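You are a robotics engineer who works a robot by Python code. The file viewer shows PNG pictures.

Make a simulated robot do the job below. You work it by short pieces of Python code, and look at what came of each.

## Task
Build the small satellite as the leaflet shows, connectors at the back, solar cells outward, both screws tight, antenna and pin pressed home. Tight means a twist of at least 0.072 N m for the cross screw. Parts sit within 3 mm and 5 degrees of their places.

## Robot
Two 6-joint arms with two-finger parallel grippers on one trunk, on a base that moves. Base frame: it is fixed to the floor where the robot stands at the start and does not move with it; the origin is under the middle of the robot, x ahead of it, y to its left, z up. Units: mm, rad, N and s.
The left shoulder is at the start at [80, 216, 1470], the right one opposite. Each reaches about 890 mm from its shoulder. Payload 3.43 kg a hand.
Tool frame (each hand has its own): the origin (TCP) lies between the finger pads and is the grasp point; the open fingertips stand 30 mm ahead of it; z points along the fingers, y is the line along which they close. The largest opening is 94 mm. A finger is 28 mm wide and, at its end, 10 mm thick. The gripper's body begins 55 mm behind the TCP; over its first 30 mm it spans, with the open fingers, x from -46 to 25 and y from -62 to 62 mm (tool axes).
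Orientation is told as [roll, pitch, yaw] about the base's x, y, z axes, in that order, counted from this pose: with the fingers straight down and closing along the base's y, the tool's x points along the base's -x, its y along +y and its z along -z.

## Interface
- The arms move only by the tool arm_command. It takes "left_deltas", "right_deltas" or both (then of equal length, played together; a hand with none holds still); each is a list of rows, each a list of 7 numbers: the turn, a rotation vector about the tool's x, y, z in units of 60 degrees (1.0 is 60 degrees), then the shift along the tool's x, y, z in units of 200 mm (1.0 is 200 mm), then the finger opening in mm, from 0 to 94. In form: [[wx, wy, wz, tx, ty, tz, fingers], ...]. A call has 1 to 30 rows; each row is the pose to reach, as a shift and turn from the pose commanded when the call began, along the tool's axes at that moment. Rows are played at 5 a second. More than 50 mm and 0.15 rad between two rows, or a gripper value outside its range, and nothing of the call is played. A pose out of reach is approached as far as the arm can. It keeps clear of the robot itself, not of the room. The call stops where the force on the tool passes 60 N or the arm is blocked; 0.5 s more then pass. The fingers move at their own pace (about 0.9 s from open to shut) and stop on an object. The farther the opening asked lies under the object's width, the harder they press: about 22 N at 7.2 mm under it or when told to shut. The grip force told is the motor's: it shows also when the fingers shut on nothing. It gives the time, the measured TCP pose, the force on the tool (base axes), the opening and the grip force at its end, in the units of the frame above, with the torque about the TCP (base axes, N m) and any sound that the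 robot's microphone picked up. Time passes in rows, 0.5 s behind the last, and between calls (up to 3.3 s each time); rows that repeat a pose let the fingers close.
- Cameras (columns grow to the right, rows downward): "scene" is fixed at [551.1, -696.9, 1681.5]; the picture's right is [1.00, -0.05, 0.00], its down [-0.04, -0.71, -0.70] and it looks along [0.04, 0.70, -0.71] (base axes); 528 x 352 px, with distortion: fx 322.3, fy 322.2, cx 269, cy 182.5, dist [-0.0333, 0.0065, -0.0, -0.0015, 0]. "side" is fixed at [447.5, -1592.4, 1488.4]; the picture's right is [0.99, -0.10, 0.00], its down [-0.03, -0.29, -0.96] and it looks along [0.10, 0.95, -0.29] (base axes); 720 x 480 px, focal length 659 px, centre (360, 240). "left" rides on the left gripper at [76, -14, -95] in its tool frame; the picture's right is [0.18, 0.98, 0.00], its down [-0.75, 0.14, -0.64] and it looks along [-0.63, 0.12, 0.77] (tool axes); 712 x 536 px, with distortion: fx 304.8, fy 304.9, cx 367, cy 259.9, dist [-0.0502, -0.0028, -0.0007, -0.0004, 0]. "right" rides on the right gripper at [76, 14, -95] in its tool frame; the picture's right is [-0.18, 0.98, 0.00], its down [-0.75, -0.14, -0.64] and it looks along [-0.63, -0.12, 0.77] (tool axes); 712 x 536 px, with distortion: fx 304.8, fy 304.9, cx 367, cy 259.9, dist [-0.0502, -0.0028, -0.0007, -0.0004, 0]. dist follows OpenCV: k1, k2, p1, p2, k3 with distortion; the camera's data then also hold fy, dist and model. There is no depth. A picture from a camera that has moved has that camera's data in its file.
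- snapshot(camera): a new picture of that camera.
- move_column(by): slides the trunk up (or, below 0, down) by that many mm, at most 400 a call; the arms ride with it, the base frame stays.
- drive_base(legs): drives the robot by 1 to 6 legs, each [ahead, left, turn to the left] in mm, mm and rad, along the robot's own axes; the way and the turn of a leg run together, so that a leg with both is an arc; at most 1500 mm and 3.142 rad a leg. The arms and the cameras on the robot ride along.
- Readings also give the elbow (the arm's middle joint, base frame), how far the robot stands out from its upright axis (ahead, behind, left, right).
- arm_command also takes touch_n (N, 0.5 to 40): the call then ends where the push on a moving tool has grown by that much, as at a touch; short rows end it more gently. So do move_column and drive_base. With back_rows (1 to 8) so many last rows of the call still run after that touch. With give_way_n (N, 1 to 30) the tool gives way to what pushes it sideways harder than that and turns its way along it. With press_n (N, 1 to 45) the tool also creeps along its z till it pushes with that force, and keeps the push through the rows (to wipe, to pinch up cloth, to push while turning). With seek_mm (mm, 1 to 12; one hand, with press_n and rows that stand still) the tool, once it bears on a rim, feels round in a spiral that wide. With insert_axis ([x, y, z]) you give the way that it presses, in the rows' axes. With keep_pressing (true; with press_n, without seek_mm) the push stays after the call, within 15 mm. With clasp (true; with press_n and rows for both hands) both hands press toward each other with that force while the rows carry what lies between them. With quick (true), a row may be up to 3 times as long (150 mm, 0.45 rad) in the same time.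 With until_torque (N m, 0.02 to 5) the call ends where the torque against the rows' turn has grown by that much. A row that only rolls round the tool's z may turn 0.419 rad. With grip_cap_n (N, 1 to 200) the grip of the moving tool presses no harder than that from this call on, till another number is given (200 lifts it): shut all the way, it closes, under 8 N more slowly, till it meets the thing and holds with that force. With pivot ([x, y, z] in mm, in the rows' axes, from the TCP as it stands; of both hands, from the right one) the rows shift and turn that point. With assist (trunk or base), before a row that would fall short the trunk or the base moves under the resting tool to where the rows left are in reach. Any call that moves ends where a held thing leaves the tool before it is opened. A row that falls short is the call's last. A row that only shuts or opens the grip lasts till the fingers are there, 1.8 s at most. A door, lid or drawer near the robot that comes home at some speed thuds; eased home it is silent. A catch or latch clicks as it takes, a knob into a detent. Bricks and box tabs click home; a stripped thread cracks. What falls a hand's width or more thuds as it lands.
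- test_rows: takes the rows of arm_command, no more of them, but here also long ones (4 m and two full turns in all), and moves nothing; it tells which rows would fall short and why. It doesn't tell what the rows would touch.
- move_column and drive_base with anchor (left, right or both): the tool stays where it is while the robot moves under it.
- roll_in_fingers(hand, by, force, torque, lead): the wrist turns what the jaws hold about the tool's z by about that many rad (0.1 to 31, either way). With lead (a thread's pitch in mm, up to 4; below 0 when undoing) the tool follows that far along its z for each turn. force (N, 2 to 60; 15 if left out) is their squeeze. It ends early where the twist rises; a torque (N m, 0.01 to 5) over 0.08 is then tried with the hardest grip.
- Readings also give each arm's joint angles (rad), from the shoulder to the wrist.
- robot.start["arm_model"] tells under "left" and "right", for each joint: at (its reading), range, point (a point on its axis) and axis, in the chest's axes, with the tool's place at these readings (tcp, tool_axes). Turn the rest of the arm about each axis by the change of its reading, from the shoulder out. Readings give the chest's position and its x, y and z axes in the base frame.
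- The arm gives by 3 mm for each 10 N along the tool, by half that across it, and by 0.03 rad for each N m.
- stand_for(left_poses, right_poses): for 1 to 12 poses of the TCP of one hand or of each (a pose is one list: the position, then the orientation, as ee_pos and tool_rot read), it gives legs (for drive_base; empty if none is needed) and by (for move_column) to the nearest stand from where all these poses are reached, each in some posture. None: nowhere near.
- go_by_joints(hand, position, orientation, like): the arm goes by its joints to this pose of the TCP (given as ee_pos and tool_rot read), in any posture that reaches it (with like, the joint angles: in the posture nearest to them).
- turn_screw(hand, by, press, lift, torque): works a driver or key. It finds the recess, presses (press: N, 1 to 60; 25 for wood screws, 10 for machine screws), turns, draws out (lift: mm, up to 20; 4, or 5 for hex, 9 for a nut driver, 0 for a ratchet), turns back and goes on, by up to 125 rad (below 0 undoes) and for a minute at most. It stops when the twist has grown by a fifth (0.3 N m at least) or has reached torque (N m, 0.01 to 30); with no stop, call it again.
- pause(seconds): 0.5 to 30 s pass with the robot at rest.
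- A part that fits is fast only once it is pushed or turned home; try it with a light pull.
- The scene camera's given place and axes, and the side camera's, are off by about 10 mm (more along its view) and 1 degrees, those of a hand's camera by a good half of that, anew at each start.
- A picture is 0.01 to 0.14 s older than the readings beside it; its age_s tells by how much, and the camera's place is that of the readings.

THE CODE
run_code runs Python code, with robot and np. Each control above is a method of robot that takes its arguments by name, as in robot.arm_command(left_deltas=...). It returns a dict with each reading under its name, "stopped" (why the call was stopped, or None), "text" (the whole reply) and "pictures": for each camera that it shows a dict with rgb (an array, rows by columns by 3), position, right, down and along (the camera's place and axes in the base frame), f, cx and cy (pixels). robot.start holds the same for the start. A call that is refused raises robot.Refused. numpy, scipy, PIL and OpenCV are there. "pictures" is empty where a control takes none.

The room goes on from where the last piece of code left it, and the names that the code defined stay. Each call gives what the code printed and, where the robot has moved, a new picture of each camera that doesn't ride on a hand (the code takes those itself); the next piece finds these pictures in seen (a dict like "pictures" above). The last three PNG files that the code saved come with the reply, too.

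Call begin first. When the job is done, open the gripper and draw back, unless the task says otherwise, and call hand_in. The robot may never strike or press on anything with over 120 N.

Request:
begin()

```text
The code runs in /workdir/runs/start0.
t: 0.0
left_ee_pos: [437.5, 149.4, 999.5]
left_tool_rot: [0.0, -0.001, 0.0]
left_ft_force: [0.6, -0.4, -0.4]
left_wrist_torque: [0.01, 0.0, 0.03]
left_grip_width: 94.1
left_grasp_force: 0.0
left_joint angles: [-0.183, 0.054, 0.0, 1.934, 0.0, -1.99, 0.183]
left_elbow: [136.1, 206.3, 1109.4]
right_ee_pos: [436.6, -147.0, 999.2]
right_tool_rot: [0.0, 0.002, 0.0]
right_ft_force: [0.6, 0.1, -0.6]
right_wrist_torque: [0.03, -0.04, 0.0]
right_grip_width: 94.1
right_grasp_force: 0.0
right_joint angles: [-0.19, 0.058, 0.0, 1.932, 0.0, -1.988, 0.19]
right_elbow: [136.6, -205.2, 1111.6]
trunk travel left (down, up): [-801.0, 39.0]
robot x, y, heading: [-1.7, -0.2, 0.001]
stands out: [482.0, 332.0, 305.0, 304.0]
chest position: [0.7, -1.0, 1470.2]
chest axes: [[1.0, 0.0, -0.0002], [0.0, 1.0, 0.0], [0.0002, 0.0, 1.0]]
at 0 s; pictures: scene, side
```

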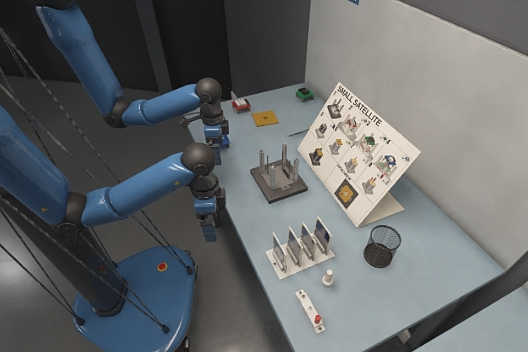

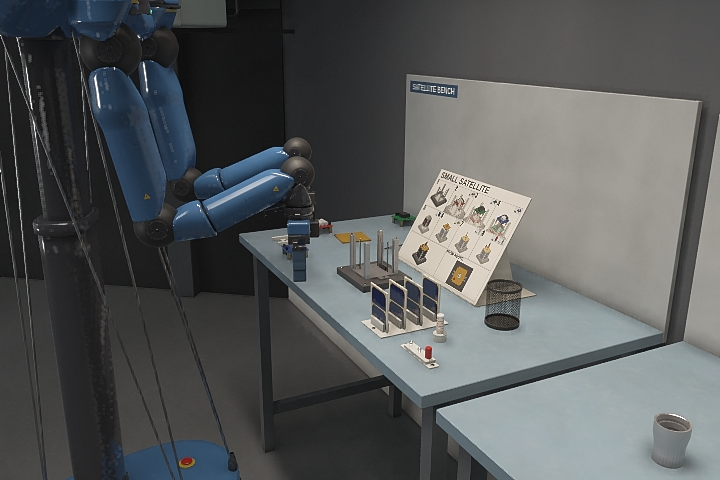

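```python
from PIL import Image
import cv2, json
print(robot.start.keys())
print(robot.start['arm_model'])
for c in ['left','right']:
    r=robot.snapshot(camera=c)
    print(r.keys())
    p=r['pictures'][c]
    print({k:v for k,v in p.items() if k!='rgb'})
    Image.fromarray(p['rgb']).save(f'{c}.png')
p=robot.start['pictures']['scene']
Image.fromarray(p['rgb']).resize((1584,1056),Image.LANCZOS).save('scene.png')
```

```text
dict_keys(['stopped', 'text', 't', 'left_ee_pos', 'left_tool_rot', 'left_ft_force', 'left_wrist_torque', 'left_grip_width', 'left_grasp_force', 'left_joint angles', 'left_elbow', 'right_ee_pos', 'right_tool_rot', 'right_ft_force', 'right_wrist_torque', 'right_grip_width', 'right_grasp_force', 'right_joint angles', 'right_elbow', 'trunk travel left (down, up)', 'robot x, y, heading', 'stands out', 'chest position', 'chest axes', 'pictures', 'arm_model'])
{'left': {'at': [-0.18413, 0.05463, 0.0, 1.9347, 0.0, -1.98933, 0.18413], 'range': [[-1.8675, 1.8675], [-1.15192, 2.16421], [0.0, 0.0], [0.03491, 2.56563], [-2.86234, 2.86234], [-2.00713, 2.00713], [-3.00197, 3.00197]], 'point': [[79.7, 215.6, 102.1], [79.7, 215.6, 0.2], [85.6, 214.5, -108.3], [135.6, 205.2, -359.6], [241.7, 185.5, -352.1], [435.6, 149.4, -264.3], [435.6, 149.4, -334.3]], 'axis': [[-0.0002, 0.0, 1.0], [-0.1831, -0.9831, 0.0], [0.0, 0.0, 0.0], [-0.1831, -0.9831, 0.0], [-0.8982, 0.1673, -0.4066], [-0.183, -0.9831, -0.0001], [-0.0002, 0.0, 1.0]], 'slides': [False, False, False, False, False, False, False], 'tcp': [435.7, 149.4, -469.3], 'tool_axes': [[-1.0, 0.0, -0.0002], [0.0, 1.0, 0.0], [0.0002, 0.0, -1.0]]}, 'right': {'at': [-0.18989, 0.05672, 0.0, 1.9319, 0.00017, -1.98863, 0.19059], 'range': [[-1.8675, 1.8675], [-1.15192, 2.16421], [0.0, 0.0], [0.03491, 2.56563], [-2.86234, 2.86234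], [-2.00713, 2.00713], [-3.00197, 3.00197]], 'point': [[79.7, -215.6, 102.1], [79.7, -215.6, 0.2], [85.8, -214.5, -108.3], [136.3, -204.8, -359.5], [242.2, -184.4, -352.1], [436.0, -147.2, -264.4], [436.1, -147.2, -334.4]], 'axis': [[0.0002, 0.0, -1.0], [0.1887, -0.982, 0.0], [0.0, 0.0, 0.0], [0.1887, -0.982, 0.0], [0.8974, 0.1725, 0.4061], [0.1888, -0.982, -0.0001], [0.0003, 0.0002, -1.0]], 'slides': [False, False, False, False, False, False, False], 'tcp': [436.1, -147.1, -469.4], 'tool_axes': [[-1.0, 0.0006, -0.0003], [0.0006, 1.0, 0.0002], [0.0003, 0.0002, -1.0]]}}
dict_keys(['stopped', 'text', 'taken', 'pictures'])
{'position': array([ 359.4,  134.8, 1094. ]), 'right': array([-0.1832,  0.9831, -0.0015]), 'down': array([0.7542, 0.1415, 0.6412]), 'along': array([ 0.6305,  0.1163, -0.7674]), 'f': 304.8, 'cx': 367.0, 'cy': 259.9, 'fy': 304.9, 'dist': array([-0.0502, -0.0028, -0.0007, -0.0004,  0.    ]), 'model': 'radial', 'age_s': 0.117}
dict_keys(['stopped', 'text', 'taken', 'pictures'])
{'position': array([ 360. , -132.2, 1096.3]), 'right': array([ 0.1856,  0.9826, -0.0018]), 'down': array([ 0.7542, -0.1412,  0.6413]), 'along': array([ 0.6299, -0.1205, -0.7673]), 'f': 304.8, 'cx': 367.0, 'cy': 259.9, 'fy': 304.9, 'dist': array([-0.0502, -0.0028, -0.0007, -0.0004,  0.    ]), 'model': 'radial', 'age_s': 0.108}
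at 0 s; pictures: left.png, right.png, scene.png
```

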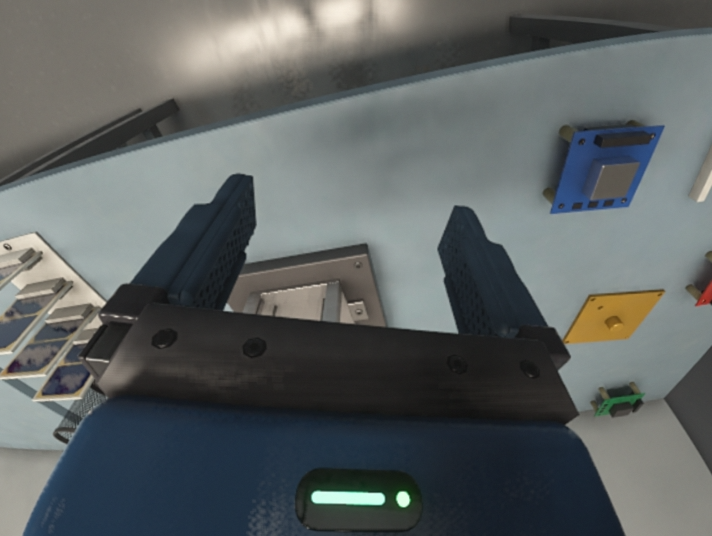

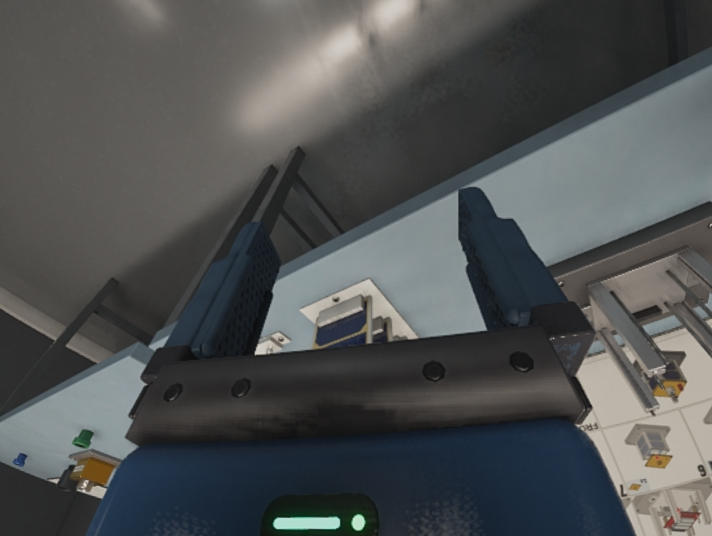

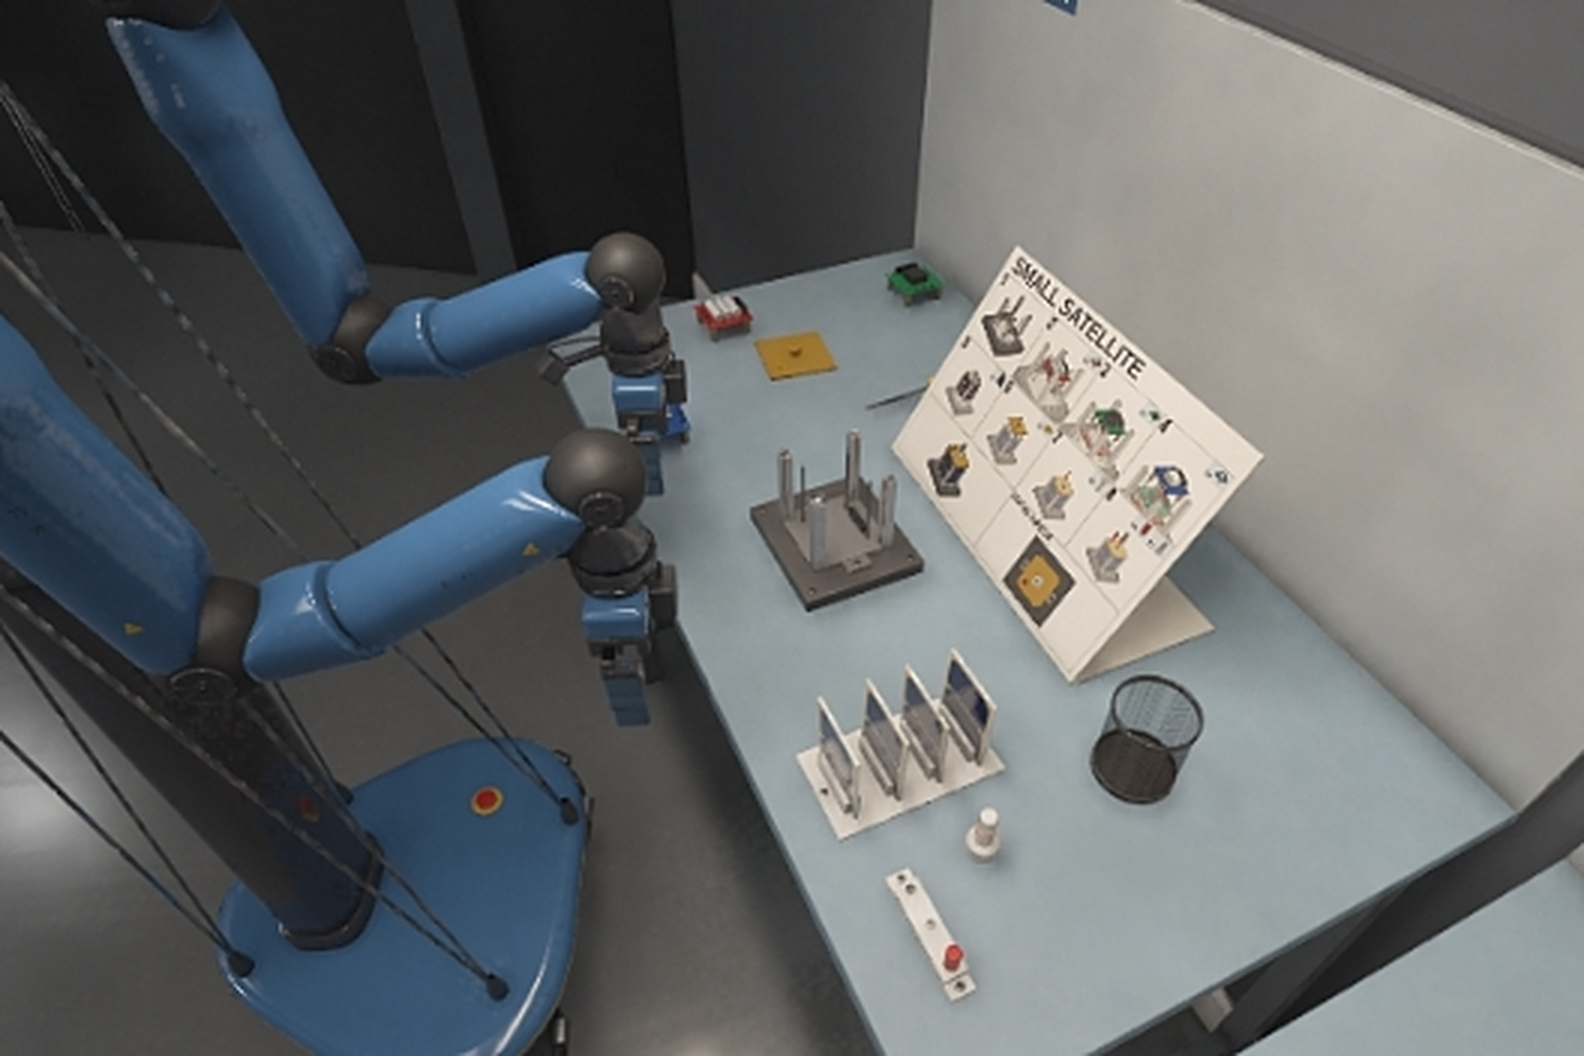

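```python
from scipy.spatial.transform import Rotation as Ro
import time
R0=np.diag([-1.,1,-1])
def rpy2R(r): return Ro.from_euler('xyz',r).as_matrix()@R0
def R2rpy(R): return Ro.from_matrix(R@R0.T).as_euler('xyz')
def Kd(p):
    K=np.array([[p['f'],0,p['cx']],[0,p.get('fy',p['f']),p['cy']],[0,0,1.]])
    d=np.array(p.get('dist',np.zeros(5)),float)
    return K,d
def camR(p):
    M=np.array([p['right'],p['down'],p['along']]).T
    u,s,vt=np.linalg.svd(M); return u@vt
def ray(p,uv):
    K,d=Kd(p)
    n=cv2.undistortPointsIter(np.array([[uv]],float),K,d,None,None,(3,100,1e-9))[0,0]
    v=camR(p)@np.array([n[0],n[1],1]); return np.array(p['position'],float),v/np.linalg.norm(v)
def onz(p,uv,z):
    o,v=ray(p,uv); return o+v*(z-o[2])/v[2]
def proj(p,X):
    K,d=Kd(p); X=np.atleast_2d(np.array(X,float))
    Xc=(X-p['position'])@camR(p)
    return cv2.projectPoints(Xc,np.zeros(3),np.zeros(3),K,d)[0][:,0]
def tri(*obs):
    A=np.zeros((3,3));b=np.zeros(3);rs=[]
    for p,uv in obs:
        o,v=ray(p,uv);M=np.eye(3)-np.outer(v,v);A+=M;b+=M@o;rs.append((o,M))
    X=np.linalg.solve(A,b)
    return X,[round(float(np.linalg.norm(M@(X-o))),1) for o,M in rs]
np.set_printoptions(precision=2,suppress=True,linewidth=160)
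sc=robot.start['pictures']['scene']; sd=robot.start['pictures']['side']
L0=robot.snapshot(camera='left')['pictures']['left']; Rr0=robot.snapshot(camera='right')['pictures']['right']
print('yellow knob',tri((sc,(265,117.5)),(L0,(615,322))))
print('jig corner',tri((sc,(250.3,171)),(L0,(366,245))))
print('rack corner',tri((sc,(265.7,253)),(L0,(37,233)),(Rr0,(369,278))))
print('table corner',tri((sc,(502,273)),(sd,(664,333))))
Image.fromarray(sd['rgb'][150:400,220:560]).resize((1360,1000),Image.LANCZOS).save('a.png')
```

```text
yellow knob (array([598.85, 509.03, 861.98]), [7.7, 7.7])
jig corner (array([527.77, 165.65, 870.3 ]), [1.8, 1.8])
rack corner (array([ 577.23, -170.63,  856.5 ]), [8.5, 6.7, 3.9])
table corner (array([1282.64, -265.5 ,  824.92]), [10.7, 10.7])
at 0 s; pictures: a.png
```

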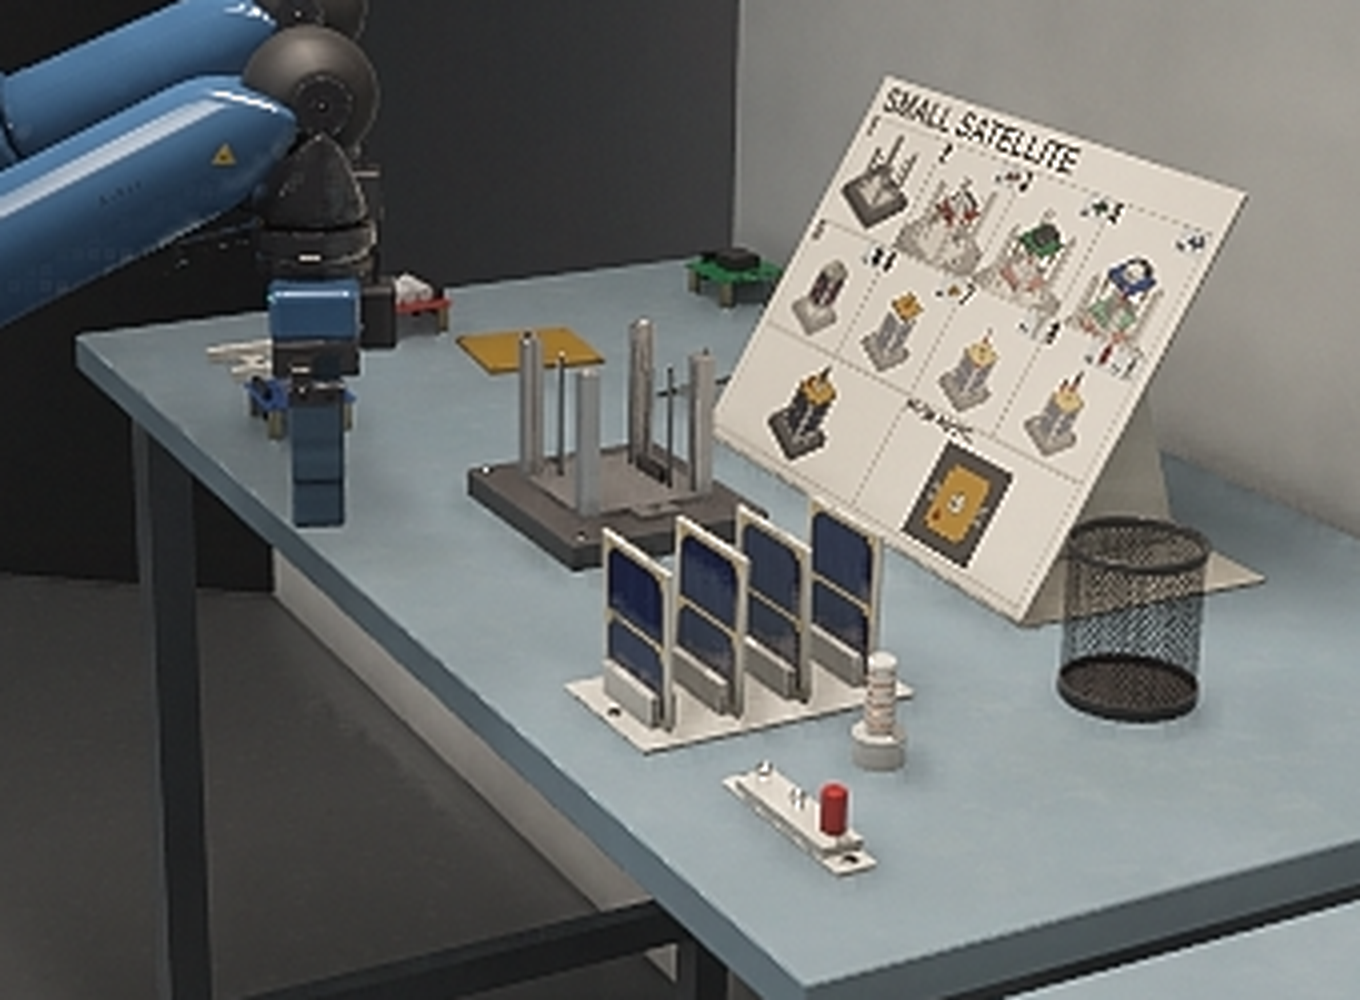

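```python
Z=850
for n,uv,z in [('edge a',(665,620),Z),('edge b',(880,1050),Z),('edge c',(560,385),Z),('leaf bl',(893,445),Z),('leaf br',(1073,682),Z),('jig1',(750,513),Z+18),('jig2',(808,600),Z+18),('jig3',(922,560),Z+18),
 ('red',(724,315),Z+20),('green',(914,283),Z+20),('yellow',(795,356),Z),('driver tip',(866,408),Z),('rack1',(797,760),Z),('rack2',(841,838),Z),('rack3',(1004,767),Z),('antenna',(983,848),Z+10),('strip1',(898,872),Z),('strip2',(962,996),Z),('pot',(1133,768),Z),('back l',(916,250),Z),('back r',(1510,820),Z)]:
    print(n,onz(sc,np.array(uv)/3,z))
print('leaf tl',tri((sc,(1017/3,246/3)),(sd,(220+885/4,150+76/4))))
print('leaf tr',tri((sc,(1264/3,456/3)),(sd,(220+1248/4,150+193/4))))
print('leaf br',tri((sc,(1073/3,682/3)),(sd,(220+1022/4,150+622/4))))
print('leaf bl',tri((sc,(893/3,445/3)),(sd,(220+714/4,150+432/4))))
print('post',tri((sc,(853/3,430/3)),(sd,(220+640/4,150+322/4))))
print('blue',onz(L0,(610,170),870))
print(onz(L0,(0,190),850),onz(L0,(700,35),850))
```

```text
edge a [429.44  18.55 850.  ]
edge b [ 623.69 -445.95  850.  ]
edge c [254.49 476.39 850.  ]
leaf bl [722.07 313.38 850.  ]
leaf br [868.08 -92.22 850.  ]
jig1 [527.76 170.21 868.  ]
jig2 [591.05  24.02 868.  ]
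jig3 [727.62  79.18 868.  ]
red [493.   619.46 870.  ]
green [800.8  700.13 870.  ]
yellow [599.21 531.33 850.  ]
driver tip [693.56 397.27 850.  ]
rack1 [ 569.48 -171.84  850.  ]
rack2 [ 606.66 -258.57  850.  ]
rack3 [ 773.93 -191.39  850.  ]
antenna [ 735.36 -281.25  860.  ]
strip1 [ 655.92 -295.18  850.  ]
strip2 [ 696.4  -407.77  850.  ]
pot [ 902.03 -200.12  850.  ]
back l [825.42 845.87 850.  ]
back r [1251.41 -279.87  850.  ]
leaf tl (array([ 887.79,  400.23, 1093.81]), [14.3, 14.3])
leaf tr (array([1035.5 ,  -14.72, 1094.23]), [9.5, 9.5])
leaf br (array([882.92, -83.71, 838.11]), [9.9, 9.9])
leaf bl (array([743.62, 333.46, 831.39]), [17.9, 17.9])
post (array([670.38, 207.49, 959.92]), [15.6, 15.6])
blue [416.6  341.48 870.  ]
[ 539.37 -190.22  850.  ] [315.22 363.96 850.  ]
at 0 s; pictures: none, as the robot has not moved
```

```python
S={'last':robot.start}
G={'left':94.,'right':94.}
def upd(r):
    if 'left_ee_pos' in r or 'right_ee_pos' in r:
        d=dict(S['last']); d.update(r); S['last']=d
    return r
def pose(h):
    r=S['last']; return np.array(r[h+'_ee_pos'],float),rpy2R(r[h+'_tool_rot'])
TH=0.39
def Rz(a): return Ro.from_euler('z',a).as_matrix()
def B(u,v,z): return Rz(TH)@np.array([u,v,z],float)
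def toB(X): return np.array(X,float)@Rz(TH)
def RB(yaw=0,pitch=0,roll=0):
    # yaw about z (deg) after pitch (fingers lean forward +) in the bench frame
    return Rz(TH+np.radians(yaw))@Ro.from_euler('y',-np.radians(pitch)).as_matrix()@Ro.from_euler('x',np.radians(roll)).as_matrix()@R0
def mkrows(h,wps,step=40,astep=0.12,grip=None,hold=0):
    p0,Rc=pose(h); rows=[]; pp,Rp=p0,Rc
    g=G[h] if grip is None else grip
    for p,R in wps:
        p=pp if p is None else np.array(p,float); R=Rp if R is None else R
        rv=Ro.from_matrix(Rp.T@R).as_rotvec()
        n=max(1,int(np.ceil(max(np.linalg.norm(p-pp)/step,np.linalg.norm(rv)/astep))))
        for i in range(1,n+1):
            s=i/n; Ri=Rp@Ro.from_rotvec(rv*s).as_matrix(); pi=pp+(p-pp)*s
            rows.append(list(Ro.from_matrix(Rc.T@Ri).as_rotvec()/np.radians(60))+list(Rc.T@(pi-p0)/200)+[g])
        pp,Rp=p,R
    rows+= [rows[-1]]*hold
    return [[float(x) for x in r] for r in rows]
def st(h,r=None):
    r=S['last']; p,R=pose(h)
    e=Ro.from_matrix(Rz(-TH)@R@R0.T).as_euler('xyz',degrees=True)
    print(f"{h} t={r['t']} B={toB(p)} roll/pitch/yaw={e*[1,-1,1]} F={toB(r[h+'_ft_force'])} T={toB(r[h+'_wrist_torque'])} w={r[h+'_grip_width']} gf={r[h+'_grasp_force']} stop={r['stopped']}")
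def move(h,p=None,R=None,grip=None,step=40,astep=0.12,hold=0,via=(),quiet=False,**kw):
    wps=list(via)+[(p,R)]
    rows=mkrows(h,wps,step,astep,grip,hold)
    if len(rows)>30: raise ValueError('too many rows %d'%len(rows))
    if grip is not None: G[h]=float(grip)
    r=upd(robot.arm_command(**{h+'_deltas':rows},**kw))
    if not quiet or r['stopped']: st(h)
    ex=[l for l in r['text'].split('\n') if l and not l.startswith(('t:','left_','right_','trunk travel','robot x','stands out','chest'))]
    if ex and not quiet: print('   ',ex)
    return r
def rel(h,du=0,dv=0,dz=0,**kw):
    p,R=pose(h); return move(h,p+B(du,dv,dz),**kw)
def test(h,p,R,via=()):
    rows=mkrows(h,list(via)+[(p,R)],step=150,astep=0.4)
    r=robot.test_rows(**{h+'_deltas':rows}); print(r['text']); return r
PICS={}
def snap(h,name=None,scale=1.5,save=True):
    p=robot.snapshot(camera=h)['pictures'][h]; p=dict(p)
    if h in('left','right'): p['tcp'],p['R']=pose(h)
    p['cam']=h
    name=name or h; PICS[name]=p
    if save:
        im=Image.fromarray(p['rgb']); im=im.resize((int(im.width*scale),int(im.height*scale)),Image.LANCZOS); im.save(name+'.png')
    return p
def crop(p,x0,y0,x1,y1,s=4,name='crop',flip=False,pts=None,grid=0):
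    if isinstance(p,str): p=PICS[p]
    a=p['rgb'][y0:y1,x0:x1]; a=cv2.resize(a,None,fx=s,fy=s,interpolation=cv2.INTER_CUBIC)
    a=np.ascontiguousarray(a)
    if grid:
        for x in range((x0//grid+1)*grid,x1,grid):
            X=int((x-x0+.5)*s); cv2.line(a,(X,0),(X,8),(255,255,0),1); cv2.putText(a,str(x),(X-12,20),0,.4,(255,255,0),1)
        for y in range((y0//grid+1)*grid,y1,grid):
            Y=int((y-y0+.5)*s); cv2.line(a,(0,Y),(8,Y),(255,255,0),1); cv2.putText(a,str(y),(10,Y+4),0,.4,(255,255,0),1)
    if pts is not None:
        for q in np.atleast_2d(pts):
            c=(int(round((q[0]-x0+.5)*s-.5)),int(round((q[1]-y0+.5)*s-.5))); cv2.drawMarker(a,c,(255,0,255),cv2.MARKER_CROSS,9,1)
    if flip: a=a[::-1,::-1]
    Image.fromarray(a).save(name+'.png')
r=rel('left',dz=70); r=rel('right',dz=70)
print(r['text'])
r=upd(robot.drive_base(legs=[[30,-110,0.39]])); print(r['text'])
st('left');st('right')
```

```text
left t=0.7 B=[ 461.18  -28.8  1007.4 ] roll/pitch/yaw=[  0.     0.06 -22.35] F=[-0.25  0.97  0.  ] T=[ 0.01 -0.02  0.02] w=94.1 gf=0.1 stop=None
    ['left hand out of reach, approached as far as the arm can: row 1 (row 1: joint 5 at its end (1 is at the shoulder); short by 28.0 mm and 0.0 rad)', "left joints allow a turn about the tool's z of: [3.142, -2.793]"]
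right t=1.1 B=[ 348.03 -302.75 1007.2 ] roll/pitch/yaw=[  0.    -0.11 -22.35] F=[ 0.07 -0.35  0.4 ] T=[ 0.03  0.01 -0.03] w=94.1 gf=0.0 stop=None
    ['right hand out of reach, approached as far as the arm can: row 1 (row 1: joint 5 at its end (1 is at the shoulder); short by 28.0 mm and 0.0 rad)', "right joints allow a turn about the tool's z of: [2.793, -3.142]"]
t: 1.1
left_ee_pos: [437.3, 148.7, 1007.3]
left_tool_rot: [0.0, -0.001, 0.0]
left_ft_force: [-0.2, -0.3, 1.0]
left_wrist_torque: [-0.02, 0.01, 0.02]
left_grip_width: 94.1
left_grasp_force: 0.1
left_joint angles: [-0.183, 0.065, 0.0, 1.948, 0.0, -2.012, 0.183]
left_elbow: [138.8, 202.5, 1107.7]
right_ee_pos: [437.0, -147.7, 1007.2]
right_tool_rot: [0.0, 0.002, 0.0]
right_ft_force: [0.2, -0.3, 0.4]
right_wrist_torque: [0.02, 0.02, -0.03]
right_grip_width: 94.1
right_grasp_force: 0.0
right_joint angles: [-0.19, 0.065, 0.0, 1.948, 0.0, -2.012, 0.19]
right_elbow: [137.9, -207.1, 1110.7]
right hand out of reach, approached as far as the arm can: row 1 (row 1: joint 5 at its end (1 is at the shoulder); short by 28.0 mm and 0.0 rad)
right joints allow a turn about the tool's z of: [2.793, -3.142]
trunk travel left (down, up): [-801.0, 39.0]
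robot x, y, heading: [-1.7, -0.2, 0.001]
stands out: [484.0, 332.0, 305.0, 304.0]
chest position: [0.6, -1.0, 1470.2]
chest axes: [[1.0, 0.0, -0.0001], [0.0, 1.0, 0.0], [0.0001, 0.0, 1.0]]
t: 2.9
left_ee_pos: [395.1, 205.2, 1007.8]
left_tool_rot: [-0.002, 0.001, 0.394]
left_ft_force: [0.5, 0.5, -0.5]
left_wrist_torque: [0.02, 0.0, 0.0]
left_grip_width: 94.1
left_grasp_force: 0.0
left_joint angles: [-0.185, 0.063, 0.0, 1.95, 0.0, -2.012, 0.185]
left_elbow: [99.9, 142.3, 1110.9]
right_ee_pos: [508.9, -68.0, 1008.1]
right_tool_rot: [-0.002, 0.001, 0.395]
right_ft_force: [-0.1, -0.2, 0.4]
right_wrist_torque: [0.02, -0.04, -0.03]
right_grip_width: 94.1
right_grasp_force: 0.1
right_joint angles: [-0.19, 0.063, 0.0, 1.95, 0.0, -2.014, 0.19]
right_elbow: [257.3, -235.6, 1110.8]
trunk travel left (down, up): [-801.0, 39.0]
robot x, y, heading: [49.5, -100.0, 0.397]
stands out: [483.0, 378.0, 377.0, 354.0]
chest position: [48.3, -98.9, 1469.5]
chest axes: [[0.9229, 0.385, 0.0004], [-0.385, 0.9229, -0.0014], [-0.0009, 0.0011, 1.0]]
left t=2.9 B=[ 443.45   39.58 1007.8 ] roll/pitch/yaw=[-0.11 -0.06  0.23] F=[ 0.65  0.27 -0.5 ] T=[ 0.02 -0.01  0.  ] w=94.1 gf=0.0 stop=None
right t=2.9 B=[ 444.83 -256.37 1008.1 ] roll/pitch/yaw=[-0.11 -0.06  0.29] F=[-0.17 -0.15  0.4 ] T=[ 0.   -0.04 -0.03] w=94.1 gf=0.1 stop=None
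at 3 s; pictures: scene, side
```

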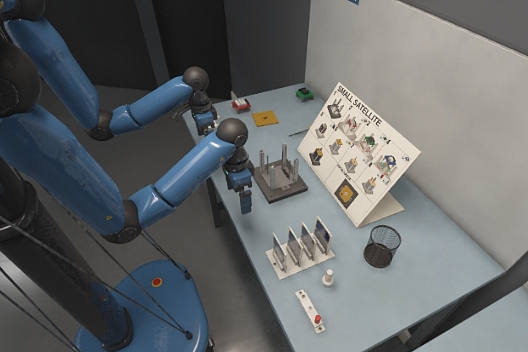

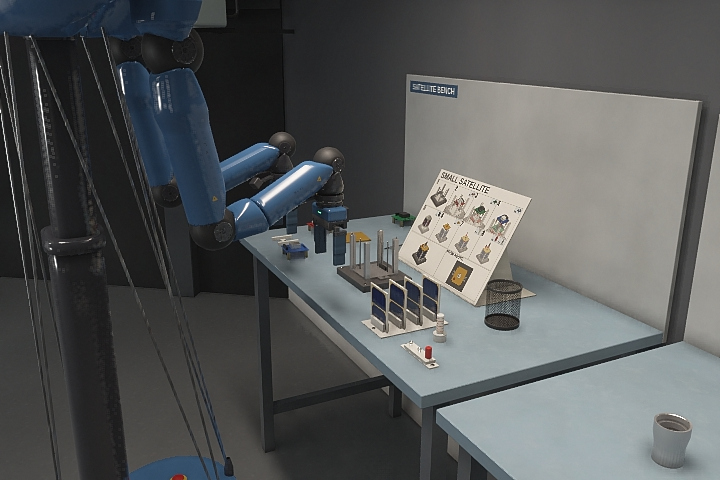

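```python
R=RB(0,28); p=B(740,-215,1100)
via=[(B(520,-256,1060),RB(0,20))]
test('right',p,R,via)
r=move('right',p,R,via=via)
p=snap('right','leaf1',save=False)
crop(p,0,0,712,536,2,'a',flip=True)
```

```text
every row is in reach
right t=5.7 B=[ 740.91 -218.38 1099.3 ] roll/pitch/yaw=[ 0.34 27.73 -0.06] F=[ 0.23 -0.75 -0.8 ] T=[-0.02 -0.01 -0.02] w=94.1 gf=0.1 stop=None
    ["right joints allow a turn about the tool's z of: [2.793, -3.142]"]
at 6 s; pictures: scene, side, a.png
```

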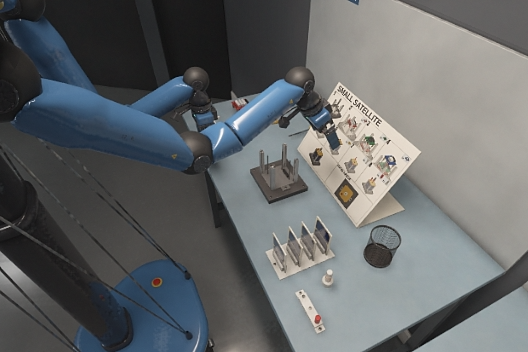

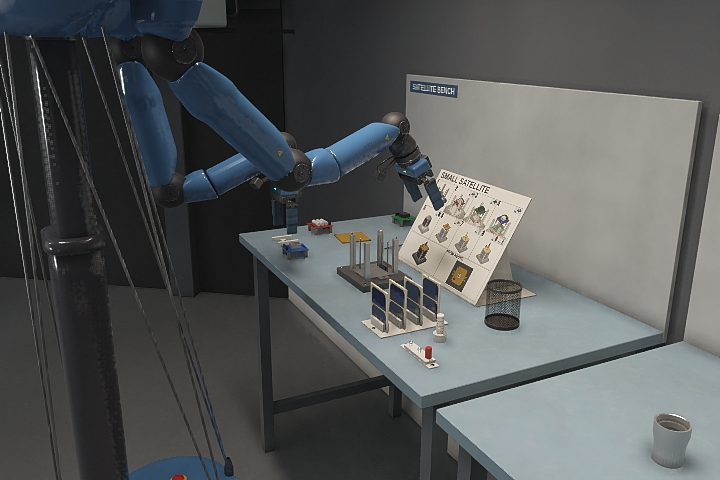

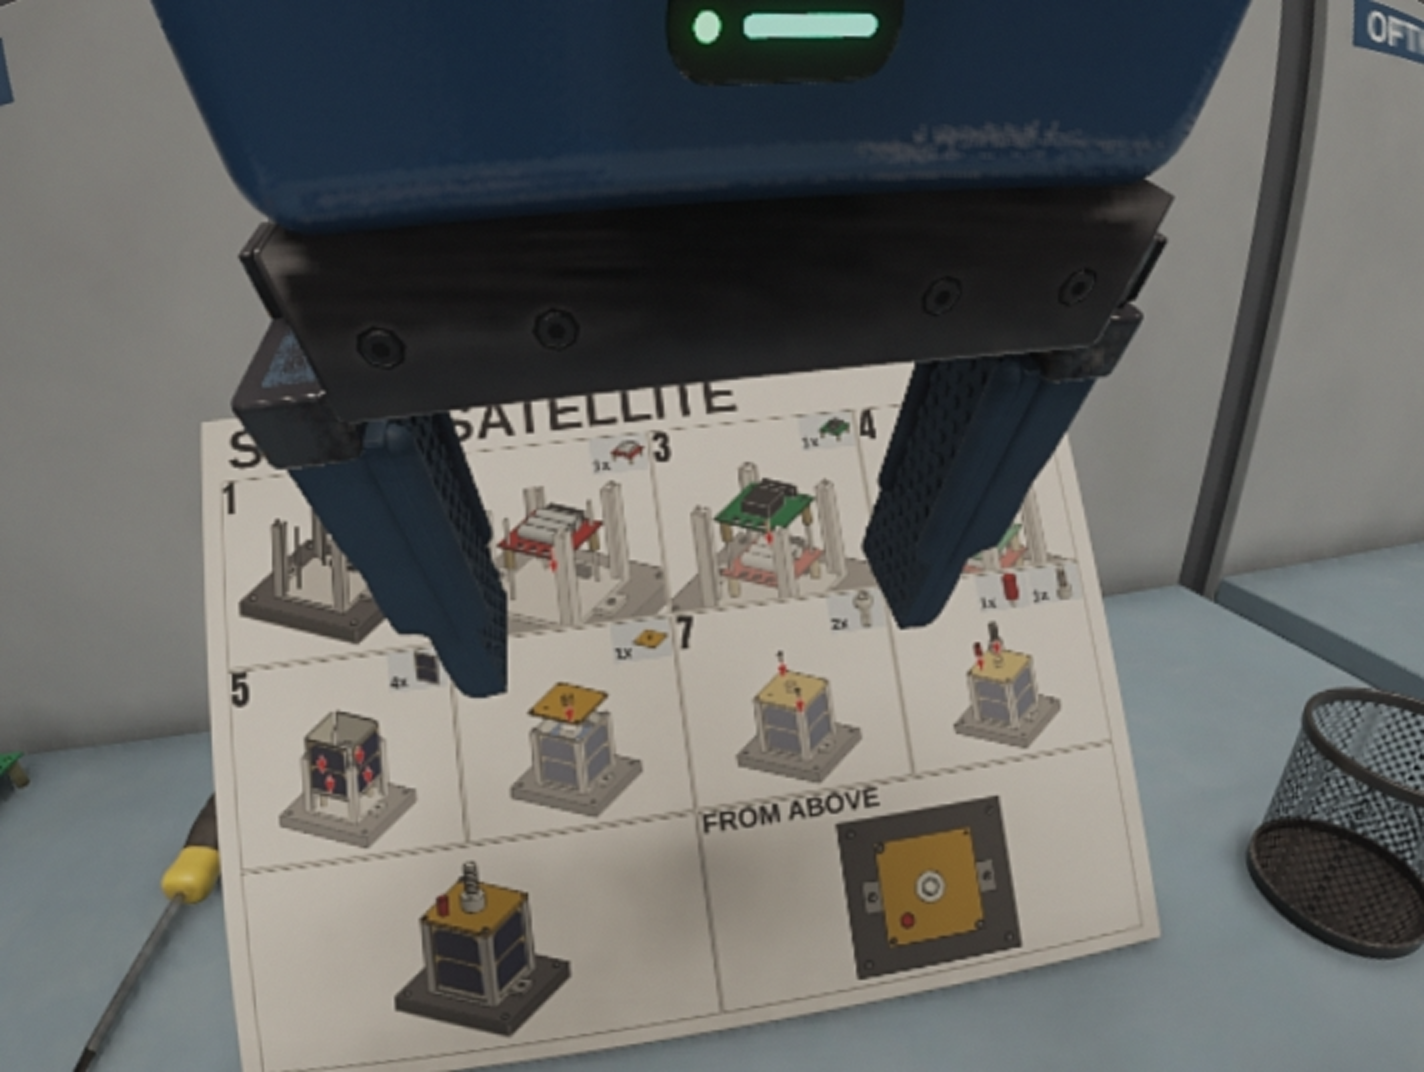

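```python
r=move('right',B(790,-150,1130),RB(0,42))
p=snap('right','leaf2',save=False); crop(p,60,0,650,340,2.5,'a',flip=True)
r=move('right',B(790,-290,1130),RB(0,42))
p=snap('right','leaf3',save=False); crop(p,60,0,650,340,2.5,'b',flip=True)
```

```text
right t=6.7 B=[ 790.23 -147.84 1131.2 ] roll/pitch/yaw=[-0.52 42.28  0.46] F=[-0.37  0.15 -0.2 ] T=[-0.02 -0.01 -0.01] w=94.1 gf=0.1 stop=None
    ["right joints allow a turn about the tool's z of: [2.618, -3.316]"]
right t=8.1 B=[ 788.71 -288.31 1130.8 ] roll/pitch/yaw=[ 0.46 41.88 -0.29] F=[-0.3 -0.2  0. ] T=[ 0.02 -0.03  0.  ] w=94.1 gf=0.1 stop=None
    ["right joints allow a turn about the tool's z of: [2.793, -2.967]"]
at 8 s; pictures: scene, side, a.png, b.png
```

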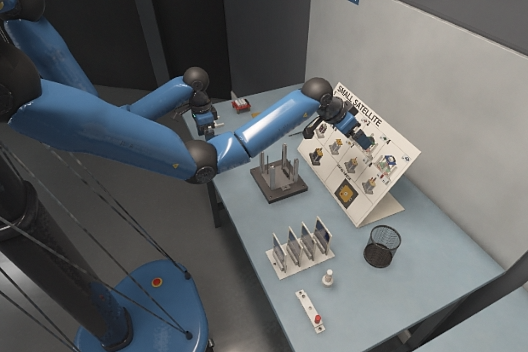

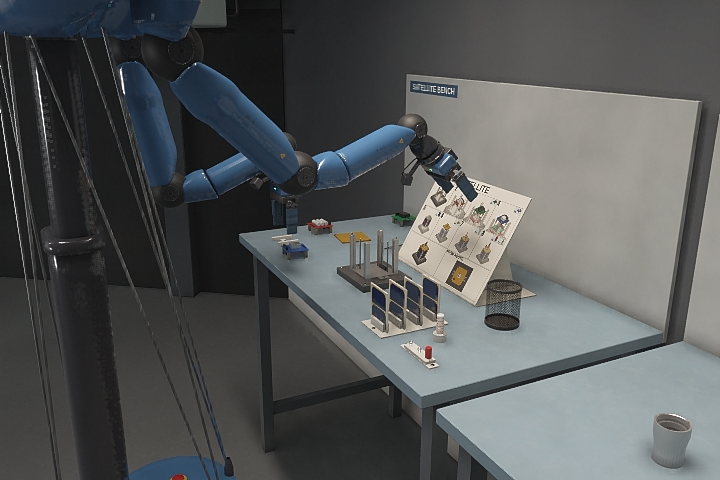

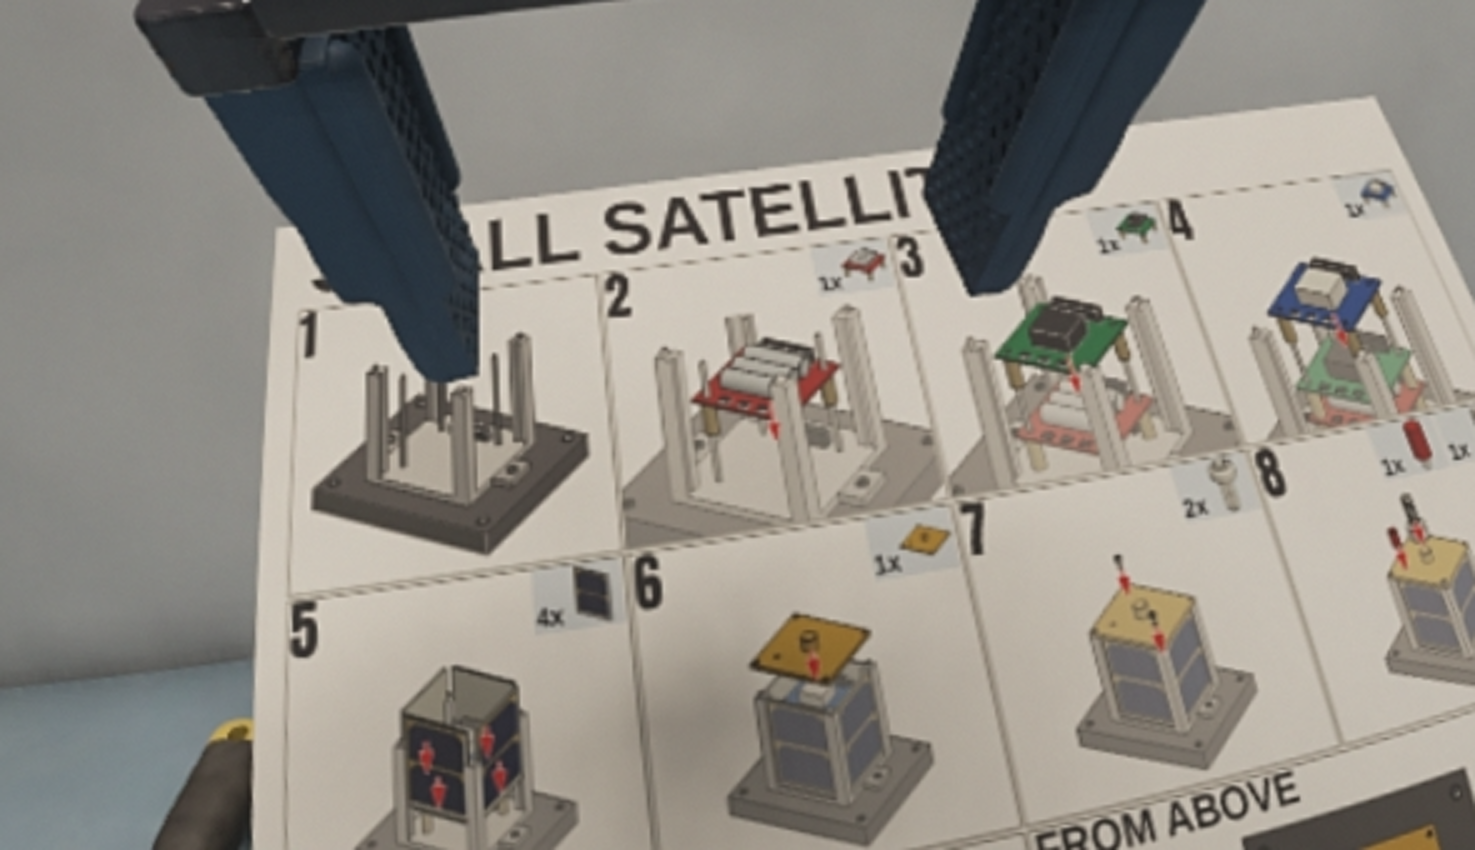

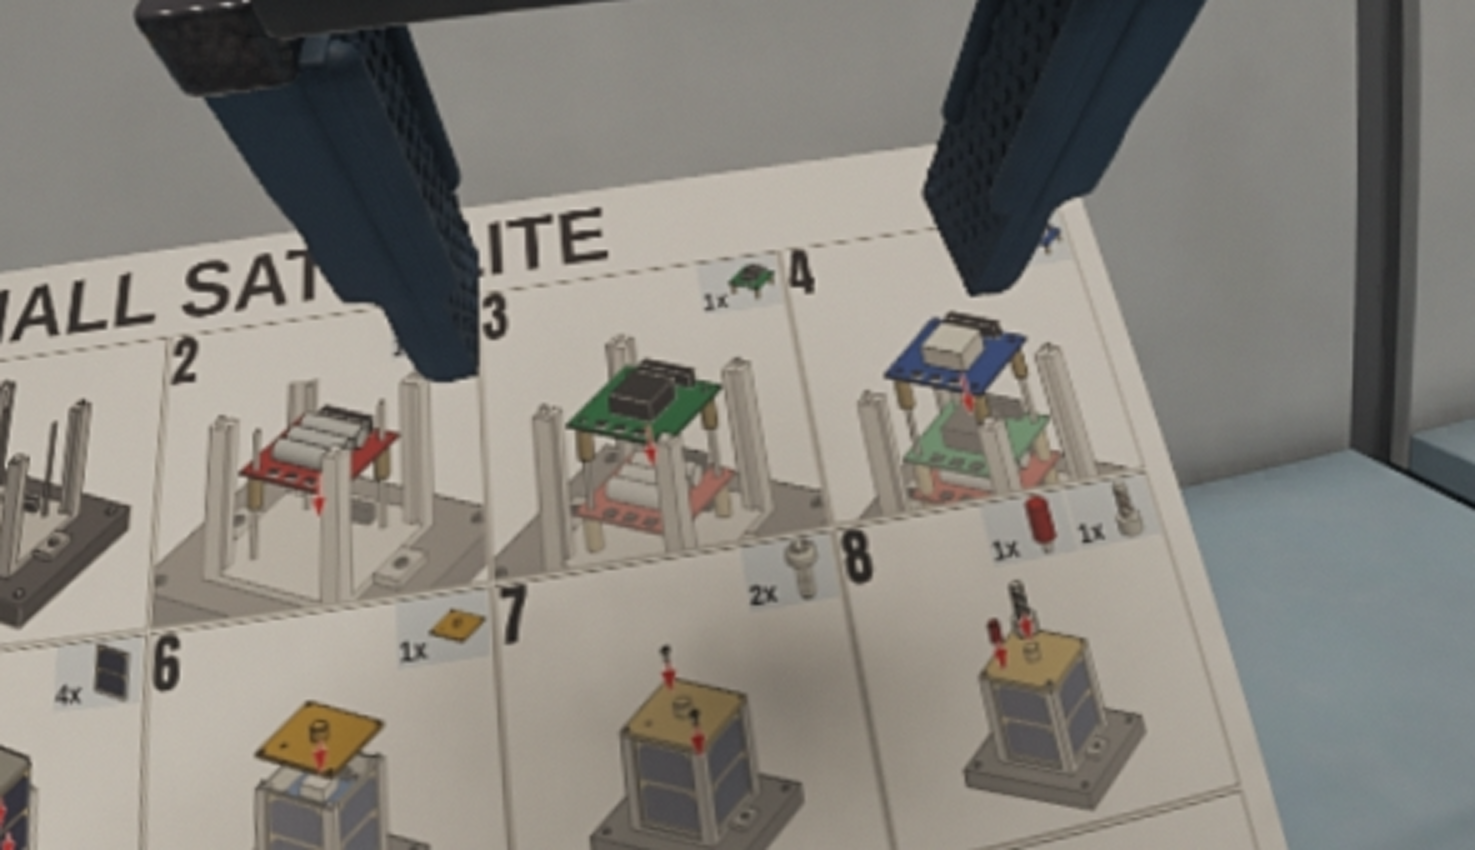

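```python
X1,e=tri((PICS['leaf2'],(650-1375/2.5,340-97/2.5)),(PICS['leaf1'],(712-1068/2,536-440/2)));print(toB(X1),e)
X1,e=tri((PICS['leaf2'],(650-1257/2.5,340-447/2.5)),(PICS['leaf3'],(650-838/2.5,340-527/2.5)));print(toB(X1),e)
X1,e=tri((PICS['leaf2'],(650-623/2.5,340-553/2.5)),(PICS['leaf3'],(650-148/2.5,340-633/2.5)));print(toB(X1),e)
X1,e=tri((PICS['leaf2'],(650-598/2.5,340-274/2.5)),(PICS['leaf3'],(650-168/2.5,340-337/2.5)));print(toB(X1),e)
r=move('right',B(765,-290,1010),RB(0,30))
p=snap('right','leaf4',save=False); crop(p,60,0,650,340,2.5,'a',flip=True)
r=move('right',B(790,-100,1050),RB(0,35))
p=snap('right','leaf5',save=False); crop(p,60,0,650,340,2.5,'b',flip=True)
```

```text
[ 840.75 -363.15 1107.98] [25.0, 25.0]
[ 868.11 -323.42 1018.55] [1.1, 1.1]
[ 881.02 -120.5  1017.65] [0.3, 0.3]
[ 922.19 -123.82 1094.24] [0.6, 0.6]
right t=10.1 B=[ 764.26 -291.77 1009.7 ] roll/pitch/yaw=[-0.34 30.37 -0.11] F=[-1.02 -0.12  0.6 ] T=[-0.02  0.01 -0.02] w=94.1 gf=0.1 stop=None
    ["right joints allow a turn about the tool's z of: [2.793, -2.967]"]
right t=11.8 B=[ 791.71 -102.17 1050.7 ] roll/pitch/yaw=[ 0.29 34.72 -0.46] F=[ 0.36 -0.69 -0.7 ] T=[-0.01 -0.02 -0.05] w=94.1 gf=0.1 stop=None
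    ["right joints allow a turn about the tool's z of: [2.443, -3.491]"]
at 12 s; pictures: scene, side, a.png, b.png
```

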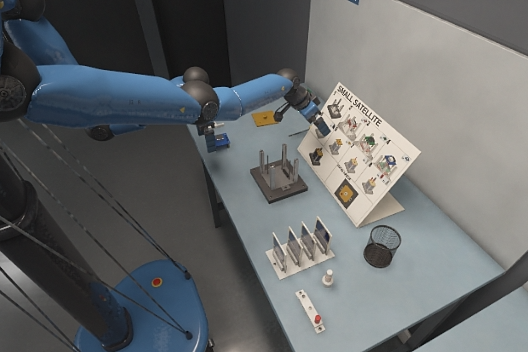

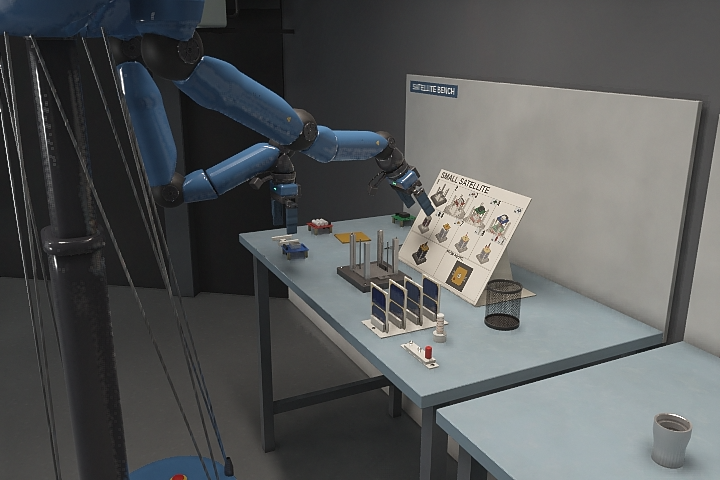

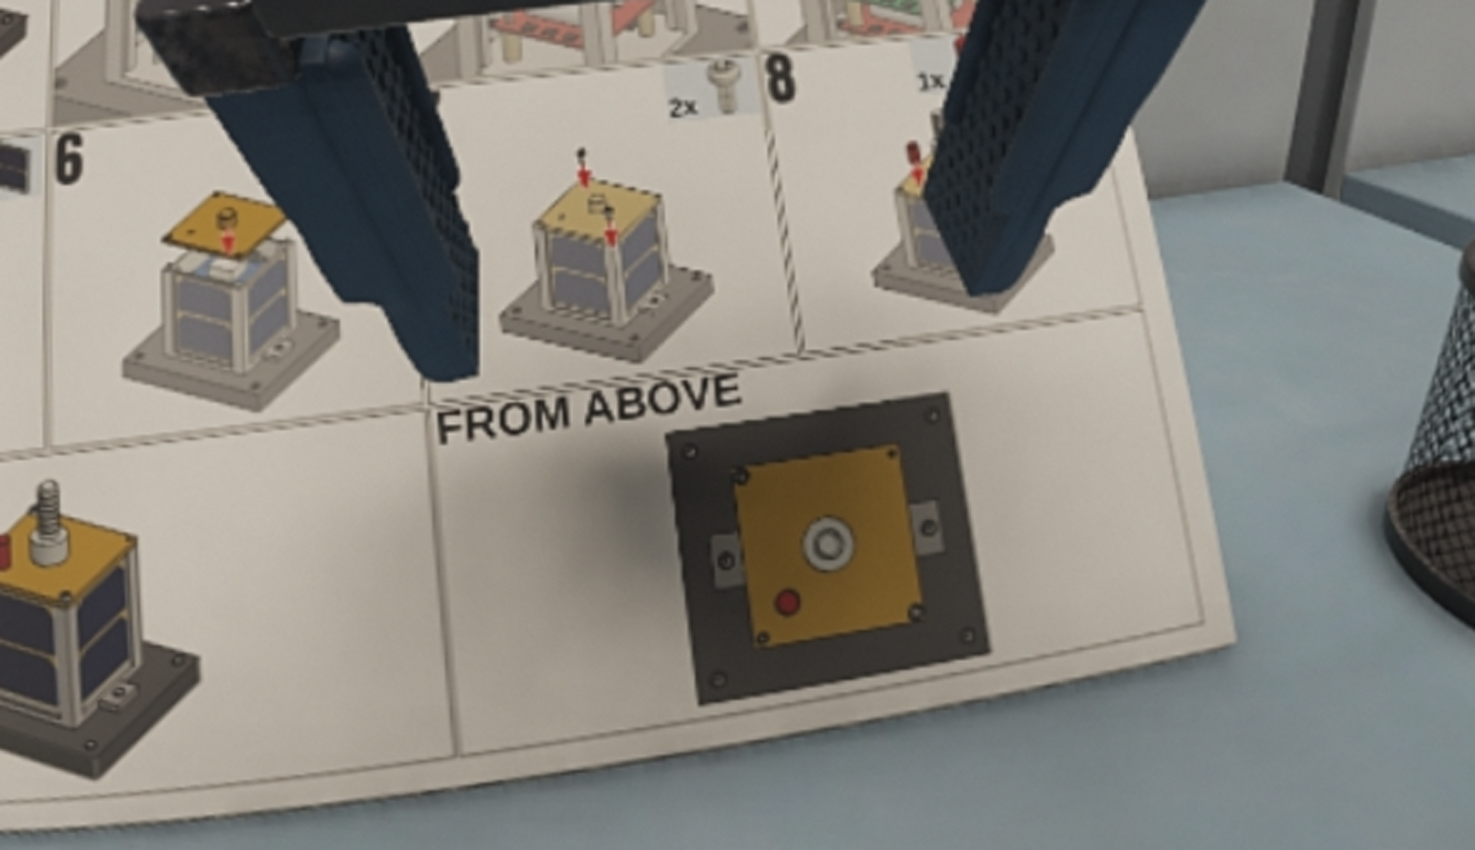

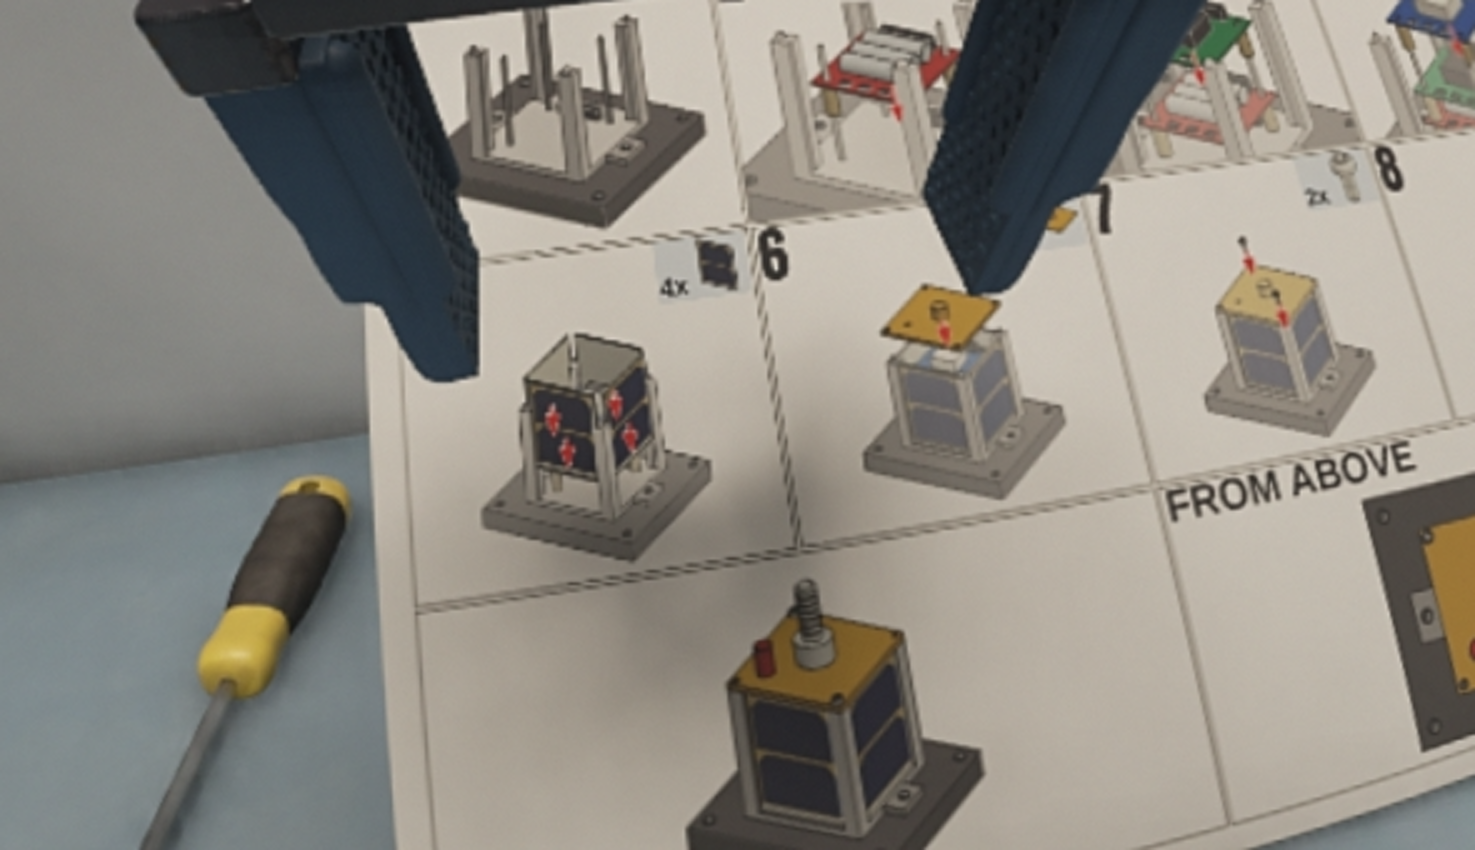

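```python
r=move('right',B(610,-135,1030),RB(0,0),via=[(B(720,-120,1080),RB(0,22))])
p=snap('right','jig1',save=False); crop(p,0,0,712,400,2,'a',flip=True)
r=move('left',B(490,210,1030),RB(0,5))
p=snap('left','sl1',save=False); crop(p,0,0,712,400,2,'b',flip=True)
```

```text
right t=13.4 B=[ 607.86 -133.31 1028.2 ] roll/pitch/yaw=[-0.06  0.06  0.17] F=[ 0.45  0.57 -0.6 ] T=[-0.   -0.01  0.01] w=94.1 gf=0.0 stop=None
    ["right joints allow a turn about the tool's z of: [2.618, -3.316]"]
left t=15.0 B=[ 489.23  210.94 1029.2 ] roll/pitch/yaw=[-0.17  5.1  -0.06] F=[ 0.68 -0.71 -0.3 ] T=[ 0.02  0.   -0.02] w=94.1 gf=0.0 stop=None
    ["left joints allow a turn about the tool's z of: [2.618, -3.142]"]
at 15 s; pictures: scene, side, a.png, b.png
```

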